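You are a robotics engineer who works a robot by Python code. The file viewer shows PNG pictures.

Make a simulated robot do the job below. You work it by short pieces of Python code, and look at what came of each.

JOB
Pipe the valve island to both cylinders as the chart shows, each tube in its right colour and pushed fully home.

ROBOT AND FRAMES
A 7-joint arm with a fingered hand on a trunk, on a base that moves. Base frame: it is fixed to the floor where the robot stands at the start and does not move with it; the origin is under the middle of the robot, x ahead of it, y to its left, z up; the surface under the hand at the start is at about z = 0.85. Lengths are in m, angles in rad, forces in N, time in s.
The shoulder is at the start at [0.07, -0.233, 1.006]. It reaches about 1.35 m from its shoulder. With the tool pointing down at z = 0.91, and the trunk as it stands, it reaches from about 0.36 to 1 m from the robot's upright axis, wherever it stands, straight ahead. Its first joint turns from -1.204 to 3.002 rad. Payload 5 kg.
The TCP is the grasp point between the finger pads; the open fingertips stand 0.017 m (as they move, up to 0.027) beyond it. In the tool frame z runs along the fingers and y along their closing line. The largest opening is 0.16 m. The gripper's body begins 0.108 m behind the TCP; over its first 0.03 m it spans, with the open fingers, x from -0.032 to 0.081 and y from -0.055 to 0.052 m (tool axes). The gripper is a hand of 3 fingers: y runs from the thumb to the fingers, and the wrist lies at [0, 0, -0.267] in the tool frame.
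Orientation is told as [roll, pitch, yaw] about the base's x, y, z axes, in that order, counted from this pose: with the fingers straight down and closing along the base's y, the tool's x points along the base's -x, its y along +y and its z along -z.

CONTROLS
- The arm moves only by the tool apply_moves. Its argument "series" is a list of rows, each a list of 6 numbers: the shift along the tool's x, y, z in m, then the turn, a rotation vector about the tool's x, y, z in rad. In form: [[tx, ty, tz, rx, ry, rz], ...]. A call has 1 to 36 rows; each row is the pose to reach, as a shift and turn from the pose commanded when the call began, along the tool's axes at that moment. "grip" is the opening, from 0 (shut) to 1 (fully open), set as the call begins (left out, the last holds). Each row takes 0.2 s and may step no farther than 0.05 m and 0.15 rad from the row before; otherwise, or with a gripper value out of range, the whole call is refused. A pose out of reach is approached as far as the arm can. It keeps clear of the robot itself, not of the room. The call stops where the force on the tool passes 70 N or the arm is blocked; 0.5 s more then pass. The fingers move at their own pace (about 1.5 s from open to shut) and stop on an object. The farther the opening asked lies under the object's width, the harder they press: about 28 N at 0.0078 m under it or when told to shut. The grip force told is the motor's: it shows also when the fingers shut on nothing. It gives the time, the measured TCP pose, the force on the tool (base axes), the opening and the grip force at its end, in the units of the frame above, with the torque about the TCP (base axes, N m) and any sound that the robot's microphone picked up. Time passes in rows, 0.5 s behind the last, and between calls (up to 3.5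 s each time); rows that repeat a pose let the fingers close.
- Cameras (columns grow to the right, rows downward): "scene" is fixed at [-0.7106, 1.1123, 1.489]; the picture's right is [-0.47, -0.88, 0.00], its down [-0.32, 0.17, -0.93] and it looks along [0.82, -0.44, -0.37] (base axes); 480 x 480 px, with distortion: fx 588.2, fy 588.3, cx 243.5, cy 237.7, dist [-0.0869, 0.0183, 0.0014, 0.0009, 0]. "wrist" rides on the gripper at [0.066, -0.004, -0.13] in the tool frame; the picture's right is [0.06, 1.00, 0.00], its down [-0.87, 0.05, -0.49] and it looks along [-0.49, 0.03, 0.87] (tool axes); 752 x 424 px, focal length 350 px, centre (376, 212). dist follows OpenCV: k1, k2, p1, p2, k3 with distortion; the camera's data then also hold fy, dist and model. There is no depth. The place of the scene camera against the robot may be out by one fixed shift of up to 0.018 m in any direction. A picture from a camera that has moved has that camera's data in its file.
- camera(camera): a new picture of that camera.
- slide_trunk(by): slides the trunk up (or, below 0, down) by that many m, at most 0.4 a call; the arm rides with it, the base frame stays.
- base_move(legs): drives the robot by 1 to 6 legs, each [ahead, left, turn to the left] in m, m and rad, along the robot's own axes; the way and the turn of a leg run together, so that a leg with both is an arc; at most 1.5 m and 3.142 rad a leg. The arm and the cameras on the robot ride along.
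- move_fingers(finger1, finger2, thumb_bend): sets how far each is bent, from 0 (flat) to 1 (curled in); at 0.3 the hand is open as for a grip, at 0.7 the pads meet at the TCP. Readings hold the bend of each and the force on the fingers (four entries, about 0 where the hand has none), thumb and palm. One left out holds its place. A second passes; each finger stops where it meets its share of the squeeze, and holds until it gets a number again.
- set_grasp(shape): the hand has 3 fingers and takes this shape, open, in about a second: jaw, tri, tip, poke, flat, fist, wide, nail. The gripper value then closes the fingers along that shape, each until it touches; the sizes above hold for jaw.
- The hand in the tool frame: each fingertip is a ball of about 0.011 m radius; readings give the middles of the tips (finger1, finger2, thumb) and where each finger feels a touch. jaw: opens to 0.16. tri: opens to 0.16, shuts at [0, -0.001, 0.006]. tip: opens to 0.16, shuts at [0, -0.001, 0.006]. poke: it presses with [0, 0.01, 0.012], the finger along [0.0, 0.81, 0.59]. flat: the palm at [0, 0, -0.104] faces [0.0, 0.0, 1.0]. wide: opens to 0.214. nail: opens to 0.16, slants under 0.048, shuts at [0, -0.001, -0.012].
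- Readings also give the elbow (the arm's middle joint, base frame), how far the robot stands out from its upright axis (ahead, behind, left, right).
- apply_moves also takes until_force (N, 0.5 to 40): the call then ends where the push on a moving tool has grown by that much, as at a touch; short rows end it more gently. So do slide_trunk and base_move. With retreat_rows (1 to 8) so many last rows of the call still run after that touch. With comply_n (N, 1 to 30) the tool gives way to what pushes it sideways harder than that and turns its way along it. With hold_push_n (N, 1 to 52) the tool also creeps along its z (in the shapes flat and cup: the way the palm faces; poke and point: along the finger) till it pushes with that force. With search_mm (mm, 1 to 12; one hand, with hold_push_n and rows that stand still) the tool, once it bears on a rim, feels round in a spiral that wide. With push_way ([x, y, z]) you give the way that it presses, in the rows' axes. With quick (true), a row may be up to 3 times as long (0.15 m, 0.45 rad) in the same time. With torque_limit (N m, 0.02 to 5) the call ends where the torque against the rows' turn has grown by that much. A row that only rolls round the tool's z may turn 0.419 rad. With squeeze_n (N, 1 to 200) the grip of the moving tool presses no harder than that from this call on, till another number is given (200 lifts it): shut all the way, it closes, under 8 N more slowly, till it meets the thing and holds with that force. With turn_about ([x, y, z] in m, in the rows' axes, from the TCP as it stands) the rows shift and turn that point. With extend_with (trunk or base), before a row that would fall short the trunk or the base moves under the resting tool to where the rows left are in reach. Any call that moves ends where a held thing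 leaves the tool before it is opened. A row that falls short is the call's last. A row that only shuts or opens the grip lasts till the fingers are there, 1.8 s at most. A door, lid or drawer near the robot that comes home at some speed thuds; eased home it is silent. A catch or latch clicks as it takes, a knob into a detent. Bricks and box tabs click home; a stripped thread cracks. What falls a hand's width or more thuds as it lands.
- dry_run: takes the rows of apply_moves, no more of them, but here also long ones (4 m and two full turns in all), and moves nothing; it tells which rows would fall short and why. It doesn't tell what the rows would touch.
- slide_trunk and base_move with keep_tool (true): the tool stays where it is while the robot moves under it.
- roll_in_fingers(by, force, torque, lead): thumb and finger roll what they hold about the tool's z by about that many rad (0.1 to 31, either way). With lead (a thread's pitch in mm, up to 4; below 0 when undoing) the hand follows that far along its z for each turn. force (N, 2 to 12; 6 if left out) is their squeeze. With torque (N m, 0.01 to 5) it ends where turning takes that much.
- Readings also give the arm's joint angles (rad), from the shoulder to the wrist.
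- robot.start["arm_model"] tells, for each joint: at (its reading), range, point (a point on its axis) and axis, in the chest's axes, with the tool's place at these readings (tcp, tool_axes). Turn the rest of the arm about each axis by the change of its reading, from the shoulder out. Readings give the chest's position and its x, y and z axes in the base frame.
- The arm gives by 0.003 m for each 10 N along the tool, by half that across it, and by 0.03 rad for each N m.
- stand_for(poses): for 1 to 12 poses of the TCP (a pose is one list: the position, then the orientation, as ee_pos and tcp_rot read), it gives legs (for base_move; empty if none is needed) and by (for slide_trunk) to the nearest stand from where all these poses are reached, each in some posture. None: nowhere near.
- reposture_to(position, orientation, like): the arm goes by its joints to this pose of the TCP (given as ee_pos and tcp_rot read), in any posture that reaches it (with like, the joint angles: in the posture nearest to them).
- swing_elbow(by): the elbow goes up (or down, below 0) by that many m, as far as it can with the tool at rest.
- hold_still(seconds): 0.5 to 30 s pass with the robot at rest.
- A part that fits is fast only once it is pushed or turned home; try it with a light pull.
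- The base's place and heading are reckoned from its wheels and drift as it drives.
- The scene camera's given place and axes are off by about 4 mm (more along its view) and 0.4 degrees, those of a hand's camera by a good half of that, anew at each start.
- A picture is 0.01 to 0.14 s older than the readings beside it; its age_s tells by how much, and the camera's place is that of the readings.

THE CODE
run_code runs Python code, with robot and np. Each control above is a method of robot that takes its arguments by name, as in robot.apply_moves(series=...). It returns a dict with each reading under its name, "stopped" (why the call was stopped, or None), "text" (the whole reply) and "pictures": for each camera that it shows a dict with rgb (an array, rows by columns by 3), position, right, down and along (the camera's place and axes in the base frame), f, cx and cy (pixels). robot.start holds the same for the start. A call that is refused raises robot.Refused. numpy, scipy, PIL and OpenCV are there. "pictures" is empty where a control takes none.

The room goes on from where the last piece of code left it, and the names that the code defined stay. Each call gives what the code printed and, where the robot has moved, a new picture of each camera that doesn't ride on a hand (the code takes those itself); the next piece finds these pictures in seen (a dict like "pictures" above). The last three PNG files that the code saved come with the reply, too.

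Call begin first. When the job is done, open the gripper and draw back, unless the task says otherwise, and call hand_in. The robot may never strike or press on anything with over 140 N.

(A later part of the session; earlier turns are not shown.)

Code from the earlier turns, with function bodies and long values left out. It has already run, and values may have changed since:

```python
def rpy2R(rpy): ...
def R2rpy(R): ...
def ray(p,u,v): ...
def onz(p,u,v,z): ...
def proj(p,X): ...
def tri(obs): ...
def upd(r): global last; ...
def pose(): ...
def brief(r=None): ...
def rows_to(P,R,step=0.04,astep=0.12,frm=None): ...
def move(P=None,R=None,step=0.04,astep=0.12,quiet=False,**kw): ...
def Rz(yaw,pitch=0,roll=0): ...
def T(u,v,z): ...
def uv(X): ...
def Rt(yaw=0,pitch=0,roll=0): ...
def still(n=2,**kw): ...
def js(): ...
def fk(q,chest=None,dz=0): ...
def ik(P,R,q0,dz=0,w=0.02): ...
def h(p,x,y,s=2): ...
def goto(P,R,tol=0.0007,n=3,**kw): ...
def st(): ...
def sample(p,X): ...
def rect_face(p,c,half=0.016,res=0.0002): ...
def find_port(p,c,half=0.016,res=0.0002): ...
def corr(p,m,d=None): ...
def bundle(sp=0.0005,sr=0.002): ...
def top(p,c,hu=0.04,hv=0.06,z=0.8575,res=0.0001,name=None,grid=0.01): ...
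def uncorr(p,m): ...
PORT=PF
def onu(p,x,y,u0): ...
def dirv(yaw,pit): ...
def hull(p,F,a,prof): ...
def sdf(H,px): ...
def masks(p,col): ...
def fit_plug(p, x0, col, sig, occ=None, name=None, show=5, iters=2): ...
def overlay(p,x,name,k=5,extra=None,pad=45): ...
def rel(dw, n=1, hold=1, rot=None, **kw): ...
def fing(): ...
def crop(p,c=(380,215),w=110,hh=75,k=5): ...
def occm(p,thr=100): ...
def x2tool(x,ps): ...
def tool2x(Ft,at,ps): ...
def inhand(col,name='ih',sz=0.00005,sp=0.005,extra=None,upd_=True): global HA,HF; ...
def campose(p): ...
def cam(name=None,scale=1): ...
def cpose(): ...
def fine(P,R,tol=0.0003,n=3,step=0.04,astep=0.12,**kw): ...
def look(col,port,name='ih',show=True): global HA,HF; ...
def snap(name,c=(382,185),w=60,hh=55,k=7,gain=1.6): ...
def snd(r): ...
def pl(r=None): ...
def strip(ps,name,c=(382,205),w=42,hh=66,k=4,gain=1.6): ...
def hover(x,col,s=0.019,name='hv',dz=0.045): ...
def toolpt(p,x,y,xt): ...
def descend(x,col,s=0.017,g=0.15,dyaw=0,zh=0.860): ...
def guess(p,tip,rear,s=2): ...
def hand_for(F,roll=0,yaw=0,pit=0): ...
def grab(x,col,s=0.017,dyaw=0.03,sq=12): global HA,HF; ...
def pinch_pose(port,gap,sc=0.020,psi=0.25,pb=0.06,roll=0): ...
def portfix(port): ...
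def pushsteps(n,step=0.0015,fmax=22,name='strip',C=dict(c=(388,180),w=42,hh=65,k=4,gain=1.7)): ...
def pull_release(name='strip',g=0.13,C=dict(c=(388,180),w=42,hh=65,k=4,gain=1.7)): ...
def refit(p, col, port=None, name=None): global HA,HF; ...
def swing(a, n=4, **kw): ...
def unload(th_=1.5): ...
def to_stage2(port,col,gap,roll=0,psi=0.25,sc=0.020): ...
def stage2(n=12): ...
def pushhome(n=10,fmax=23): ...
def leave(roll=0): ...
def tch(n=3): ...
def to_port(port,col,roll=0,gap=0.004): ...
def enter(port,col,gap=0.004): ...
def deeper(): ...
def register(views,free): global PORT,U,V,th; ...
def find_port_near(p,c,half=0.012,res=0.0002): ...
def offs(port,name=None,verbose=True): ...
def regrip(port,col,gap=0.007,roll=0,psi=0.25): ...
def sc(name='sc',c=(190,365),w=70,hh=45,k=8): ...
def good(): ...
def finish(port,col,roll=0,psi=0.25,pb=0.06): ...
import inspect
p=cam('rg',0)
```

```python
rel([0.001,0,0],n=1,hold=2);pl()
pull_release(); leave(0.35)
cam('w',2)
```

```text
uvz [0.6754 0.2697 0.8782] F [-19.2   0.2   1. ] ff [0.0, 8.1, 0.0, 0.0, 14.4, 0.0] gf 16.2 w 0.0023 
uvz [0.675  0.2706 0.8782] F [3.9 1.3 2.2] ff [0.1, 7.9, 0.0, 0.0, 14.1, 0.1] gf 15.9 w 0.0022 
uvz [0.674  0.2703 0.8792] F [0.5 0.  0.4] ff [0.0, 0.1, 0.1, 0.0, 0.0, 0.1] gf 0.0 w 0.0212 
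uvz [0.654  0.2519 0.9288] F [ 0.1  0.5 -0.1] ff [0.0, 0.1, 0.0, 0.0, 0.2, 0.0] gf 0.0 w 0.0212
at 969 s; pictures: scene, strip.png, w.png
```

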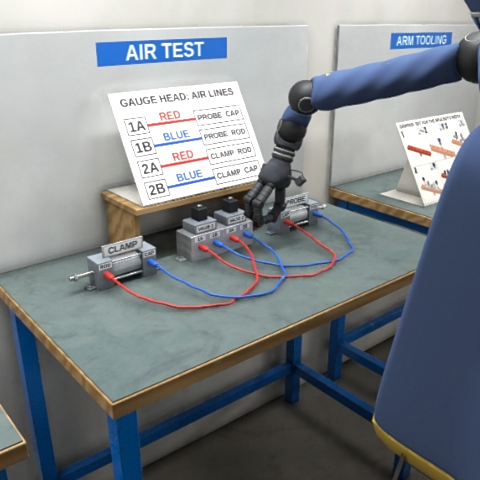

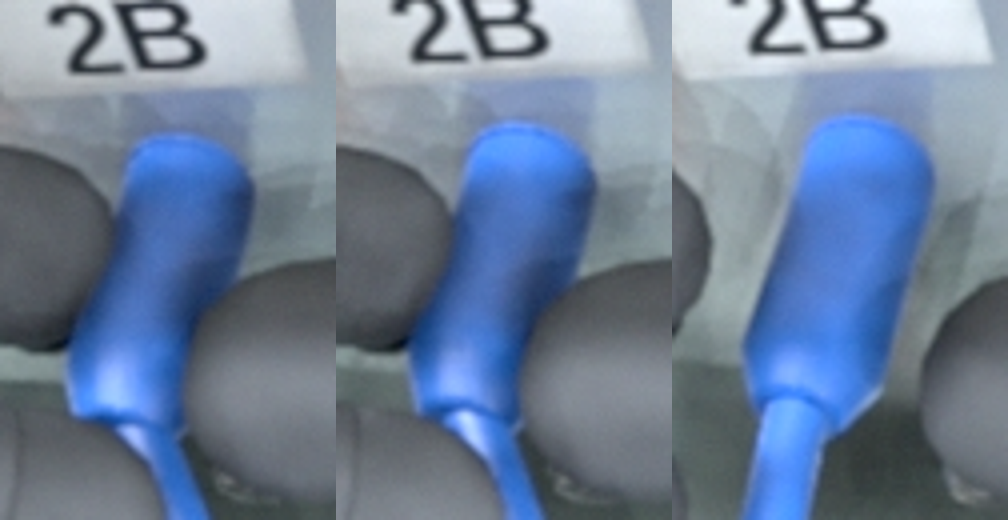

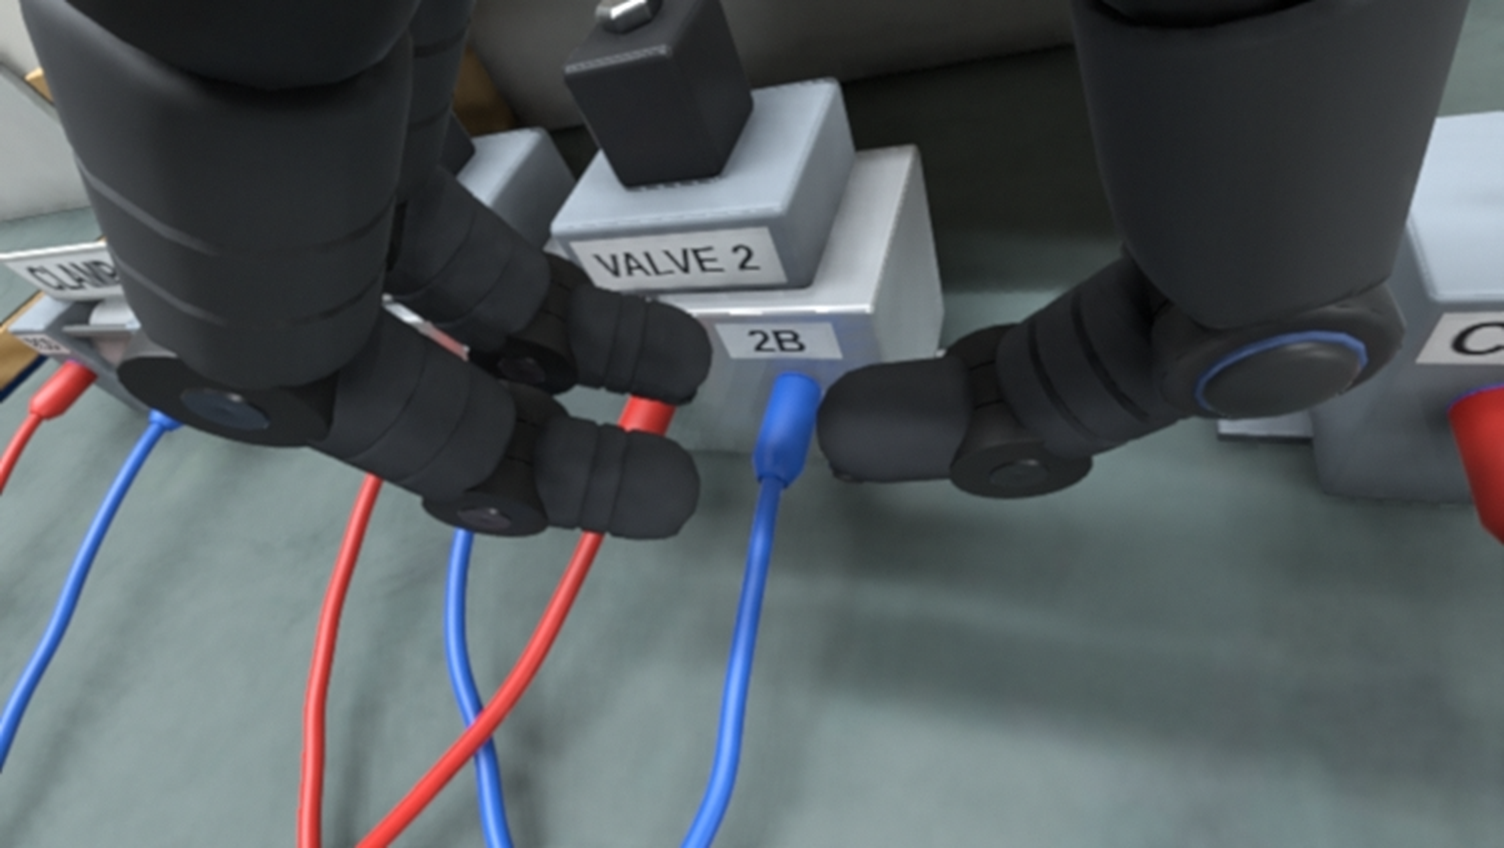

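```python
move(T(0.58,0.28,1.0),Rt(0));pl()
still(8,grip=1.0)
move(T(0.60,0.345,0.98),Rt(0));pl();pa=cam('chk_island',2)
move(T(0.60,0.633,0.98),Rt(0));pl();pb_=cam('chk_clamp',2)
move(T(0.58,0.345,1.0),Rt(0));
move(T(0.60,0.054,0.98),Rt(0));pl();pc=cam('chk_probe',2)
```

```text
t 971.3 pos [0.5113, 0.3917, 1.0005] rot [0.0, -0.001, 0.202] F [-0.5, 0.4, 0.4] T [0.0, -0.02, -0.02] w 0.0213 gf 0.0 stop None
uvz [0.5787 0.2827 1.0005] F [-0.4  0.5  0.4] ff [0.0, 0.0, 0.0, 0.0, 0.1, 0.0] gf 0.0 w 0.0213 
t 976.0 pos [0.5233, 0.4572, 0.9792] rot [0.0, 0.001, 0.202] F [0.8, -0.4, -0.3] T [-0.03, -0.02, 0.0] w 0.159 gf 0.1 stop None
uvz [0.6035 0.3445 0.9792] F [ 0.7 -0.6 -0.3] ff [0.0, 0.0, 0.0, 0.0, 0.0, 0.1] gf 0.1 w 0.159 
t 978.2 pos [0.4627, 0.7378, 0.9825] rot [-0.002, 0.001, 0.202] F [0.0, -0.5, 0.3] T [0.0, -0.01, 0.0] w 0.159 gf 0.1 stop None
uvz [0.5996 0.6316 0.9825] F [-0.1 -0.5  0.3] ff [0.1, 0.0, 0.1, 0.0, 0.0, 0.1] gf 0.1 w 0.159 
t 981.0 pos [0.4969, 0.4524, 0.9983] rot [-0.002, 0.002, 0.193] F [-0.2, -0.3, 0.1] T [0.0, 0.0, 0.0] w 0.159 gf 0.1 stop None
t 983.1 pos [0.5782, 0.1725, 0.9819] rot [-0.001, -0.003, 0.195] F [-0.5, 0.3, -0.1] T [-0.04, -0.03, -0.02] w 0.159 gf 0.1 stop None
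uvz [0.6009 0.0546 0.9819] F [-0.4  0.4 -0.1] ff [0.1, 0.1, 0.0, 0.0, 0.0, 0.1] gf 0.1 w 0.159
at 983 s; pictures: scene, chk_island.png, chk_clamp.png, chk_probe.png
```

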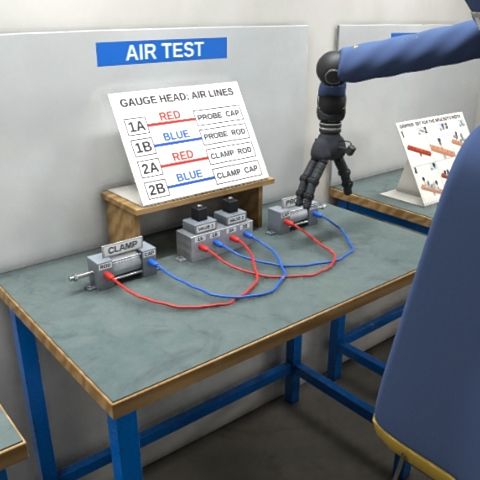

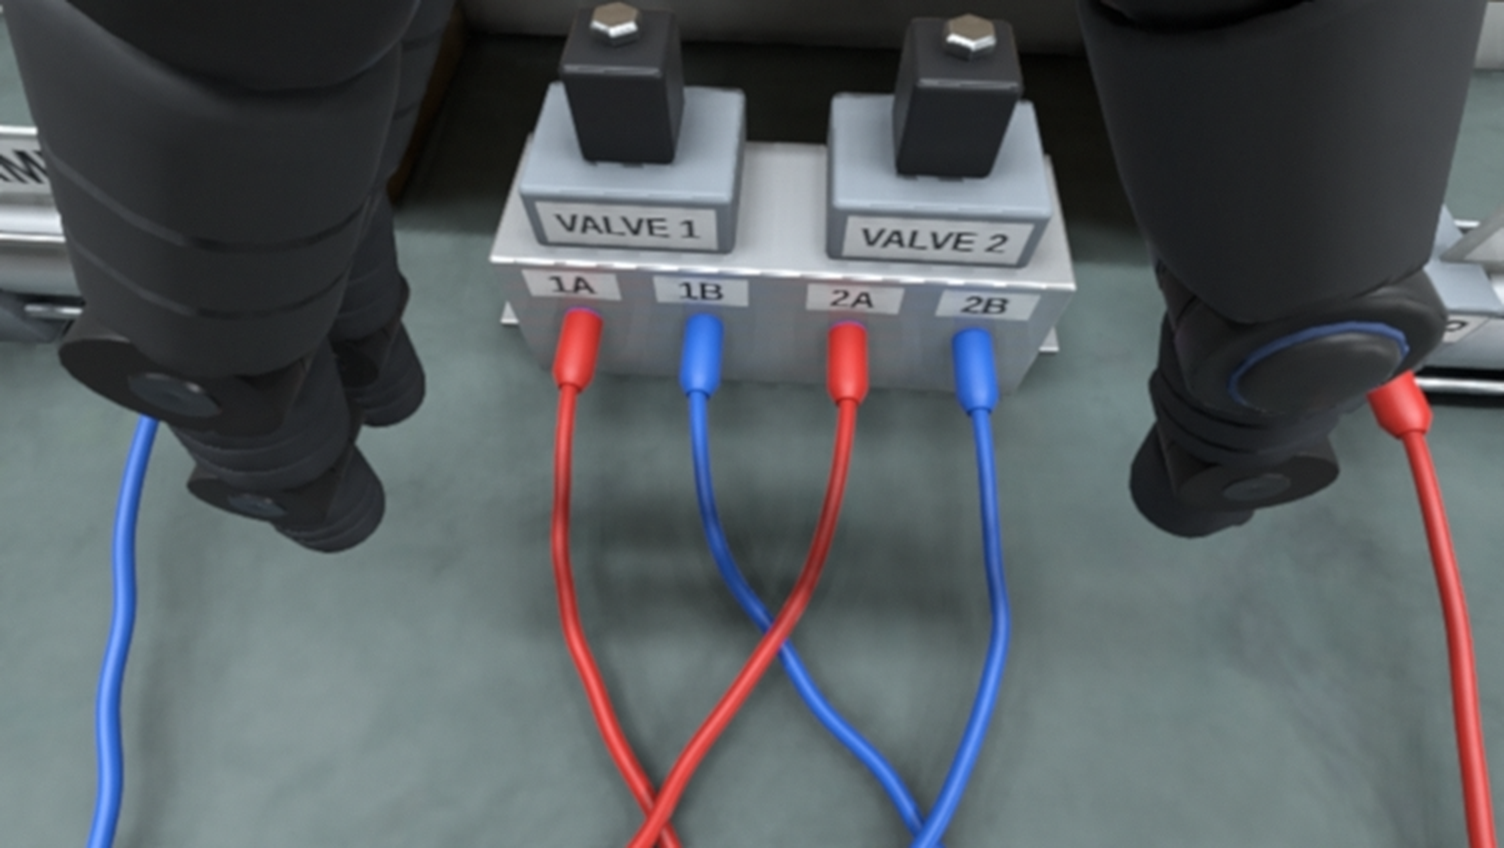

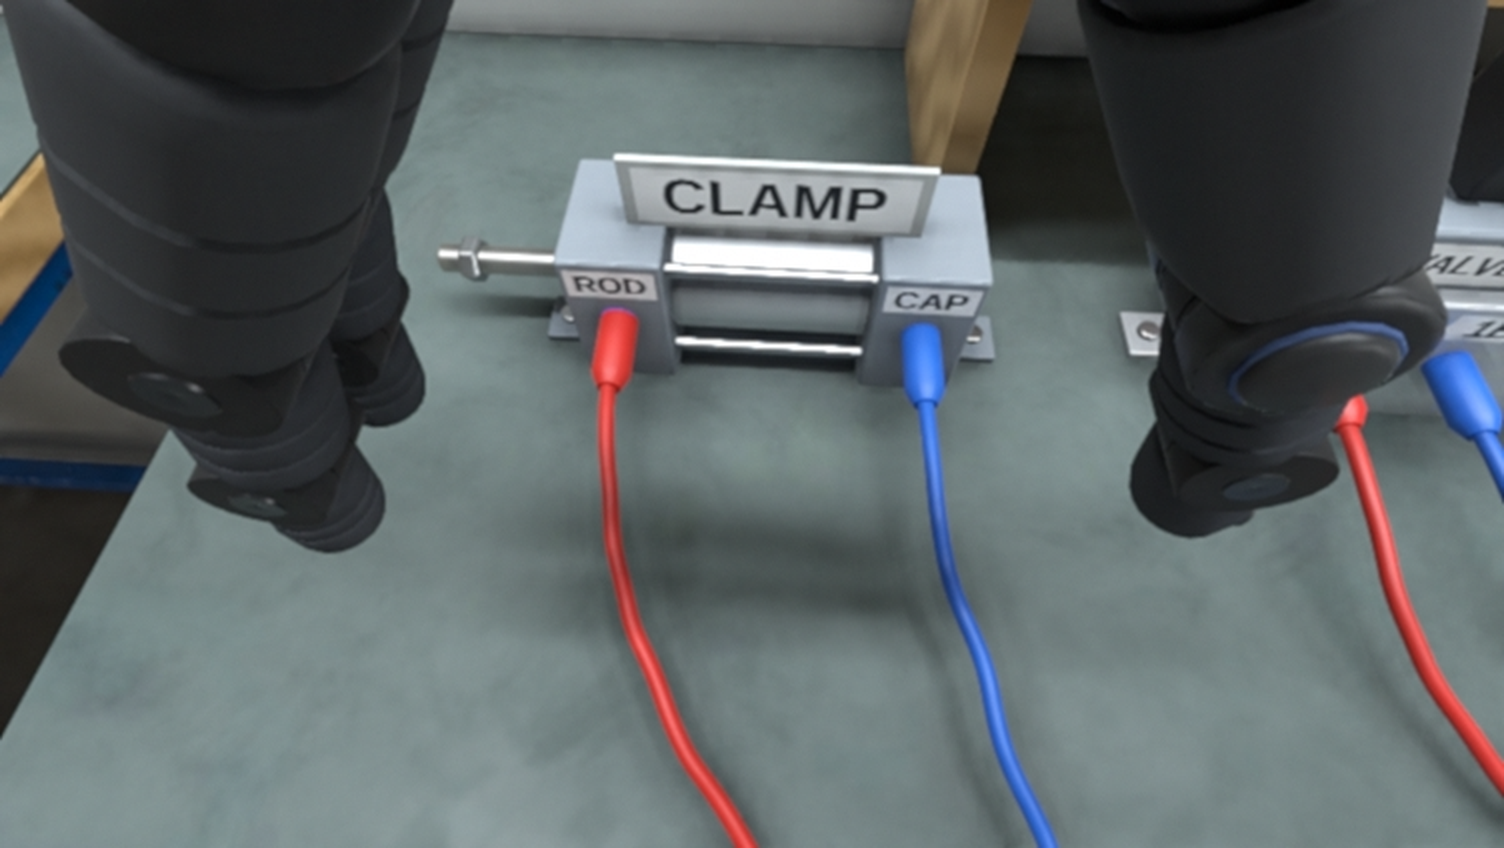

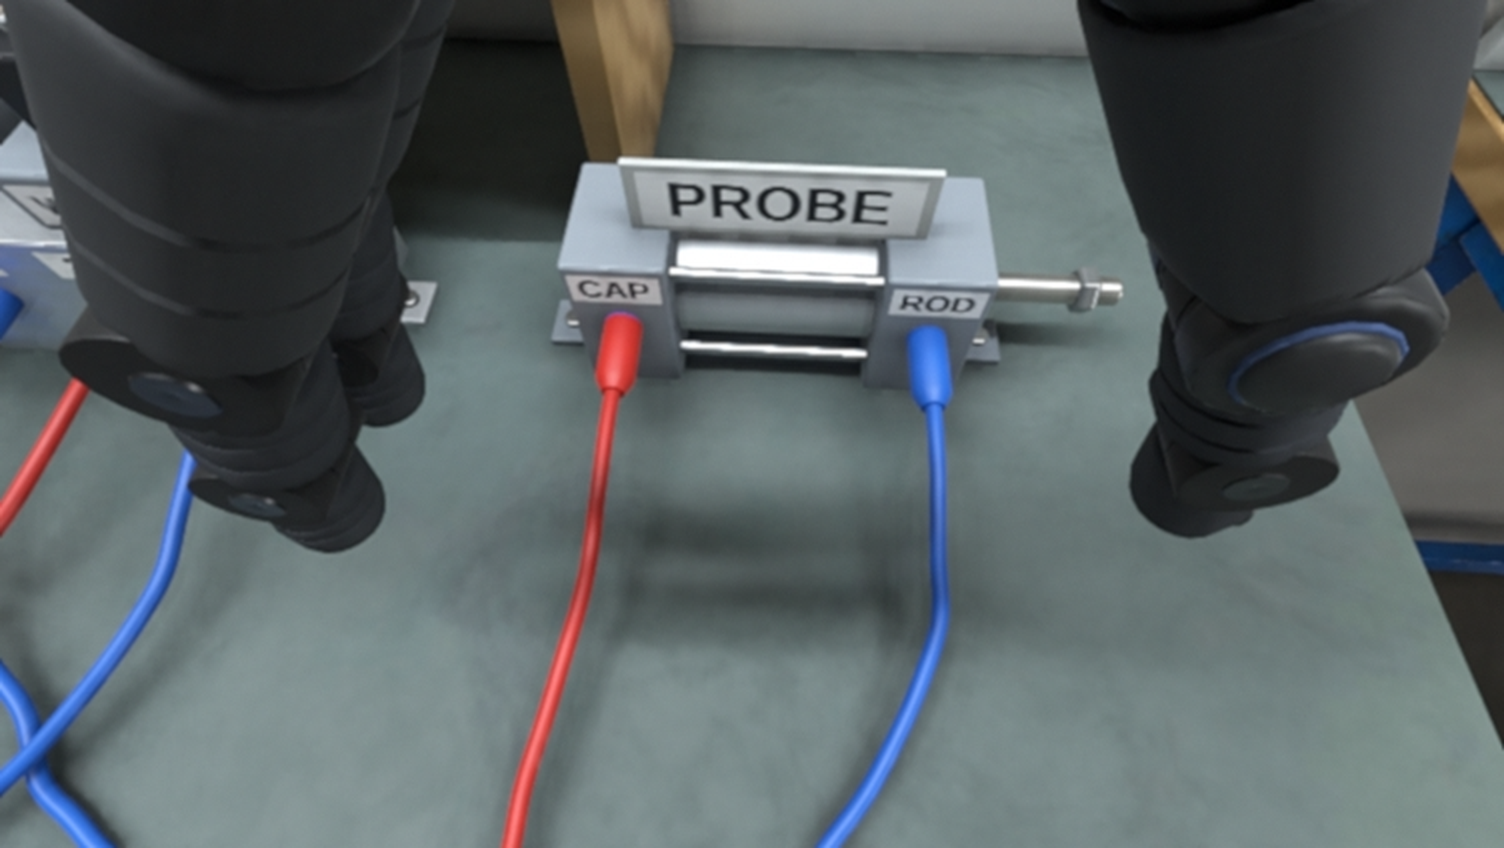

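```python
move(T(0.48,0.345,1.15),Rt(0));pl();cam('chk_all',2)
s=robot.camera(camera='scene')['pictures']['scene']['rgb']
from PIL import Image
Image.fromarray(s[70:330,50:380].astype('uint8')).resize((1320,1040),Image.LANCZOS).save('scene_zoom.png')
```

```text
t 985.3 pos [0.4017, 0.4289, 1.1487] rot [-0.004, -0.004, 0.204] F [-0.3, 0.9, 0.0] T [0.0, 0.0, 0.01] w 0.159 gf 0.0 stop None
uvz [0.4787 0.3409 1.1487] F [-0.1  0.9  0. ] ff [0.0, 0.0, 0.1, 0.0, 0.0, 0.0] gf 0.0 w 0.159
at 985 s; pictures: scene, chk_all.png, scene_zoom.png
```

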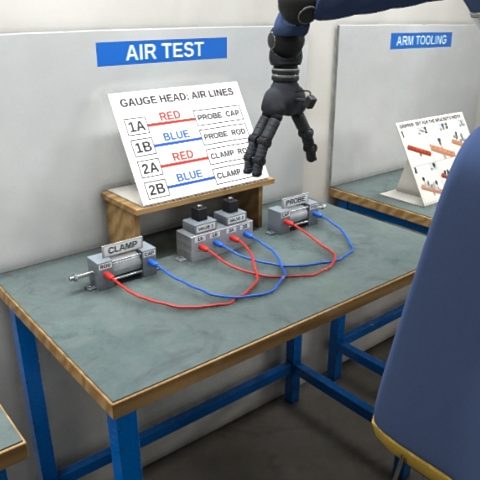

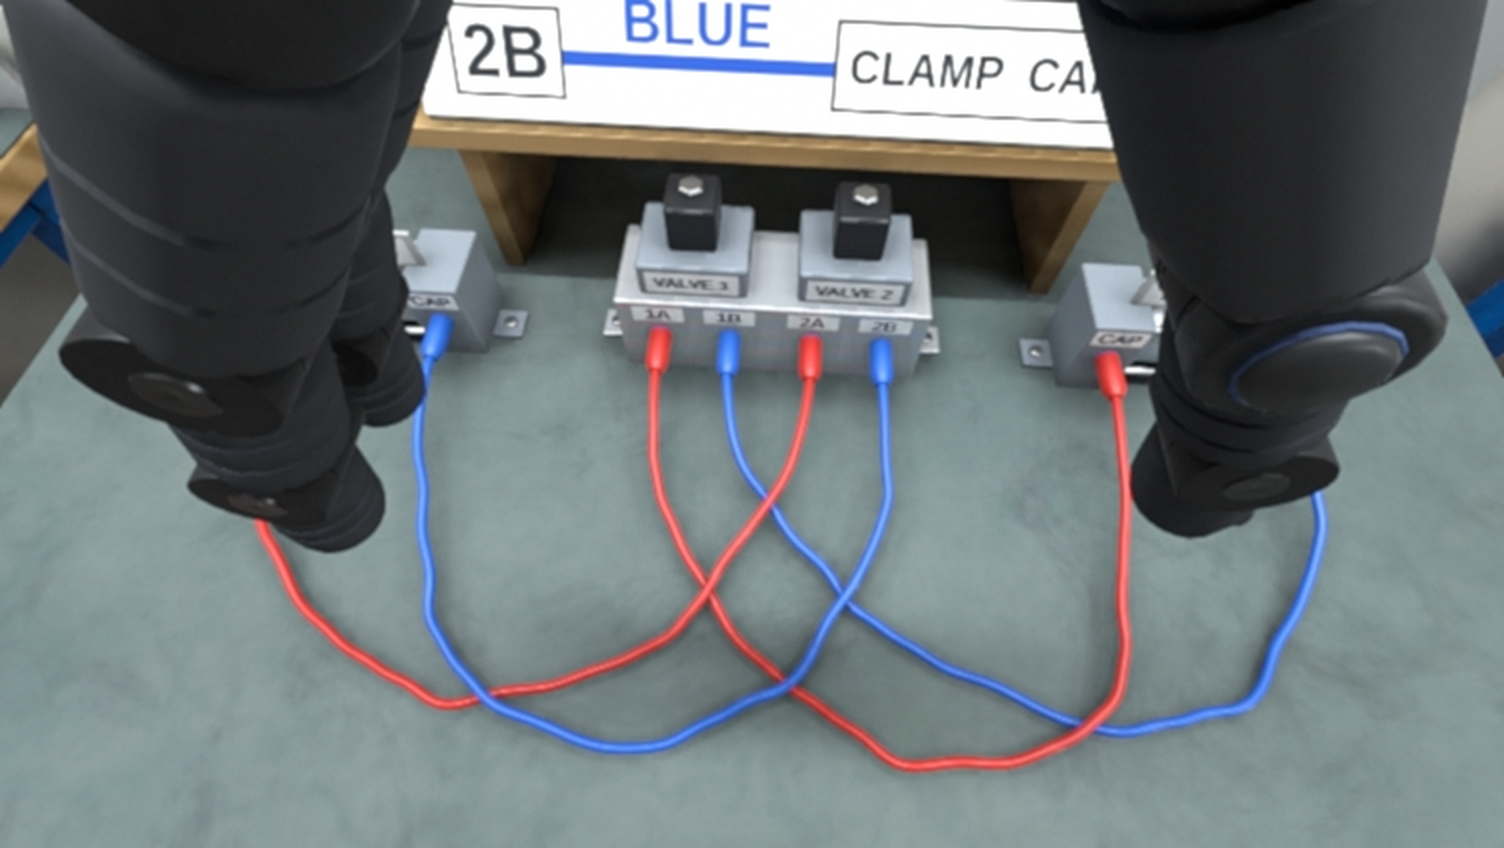

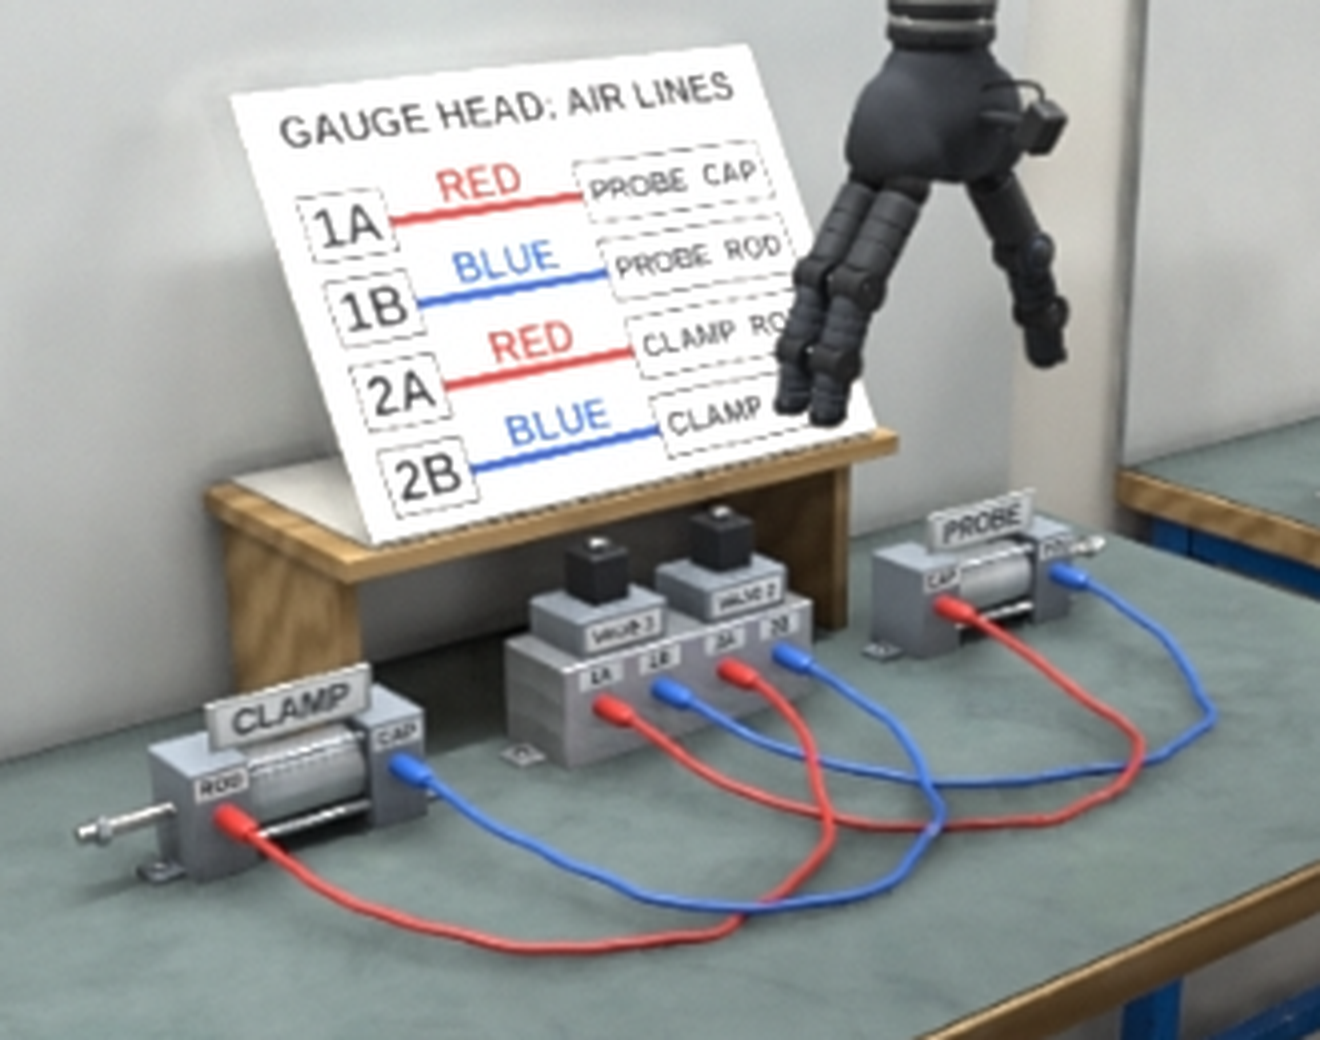

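Request:
hand_in()

```text
Handed in.
```

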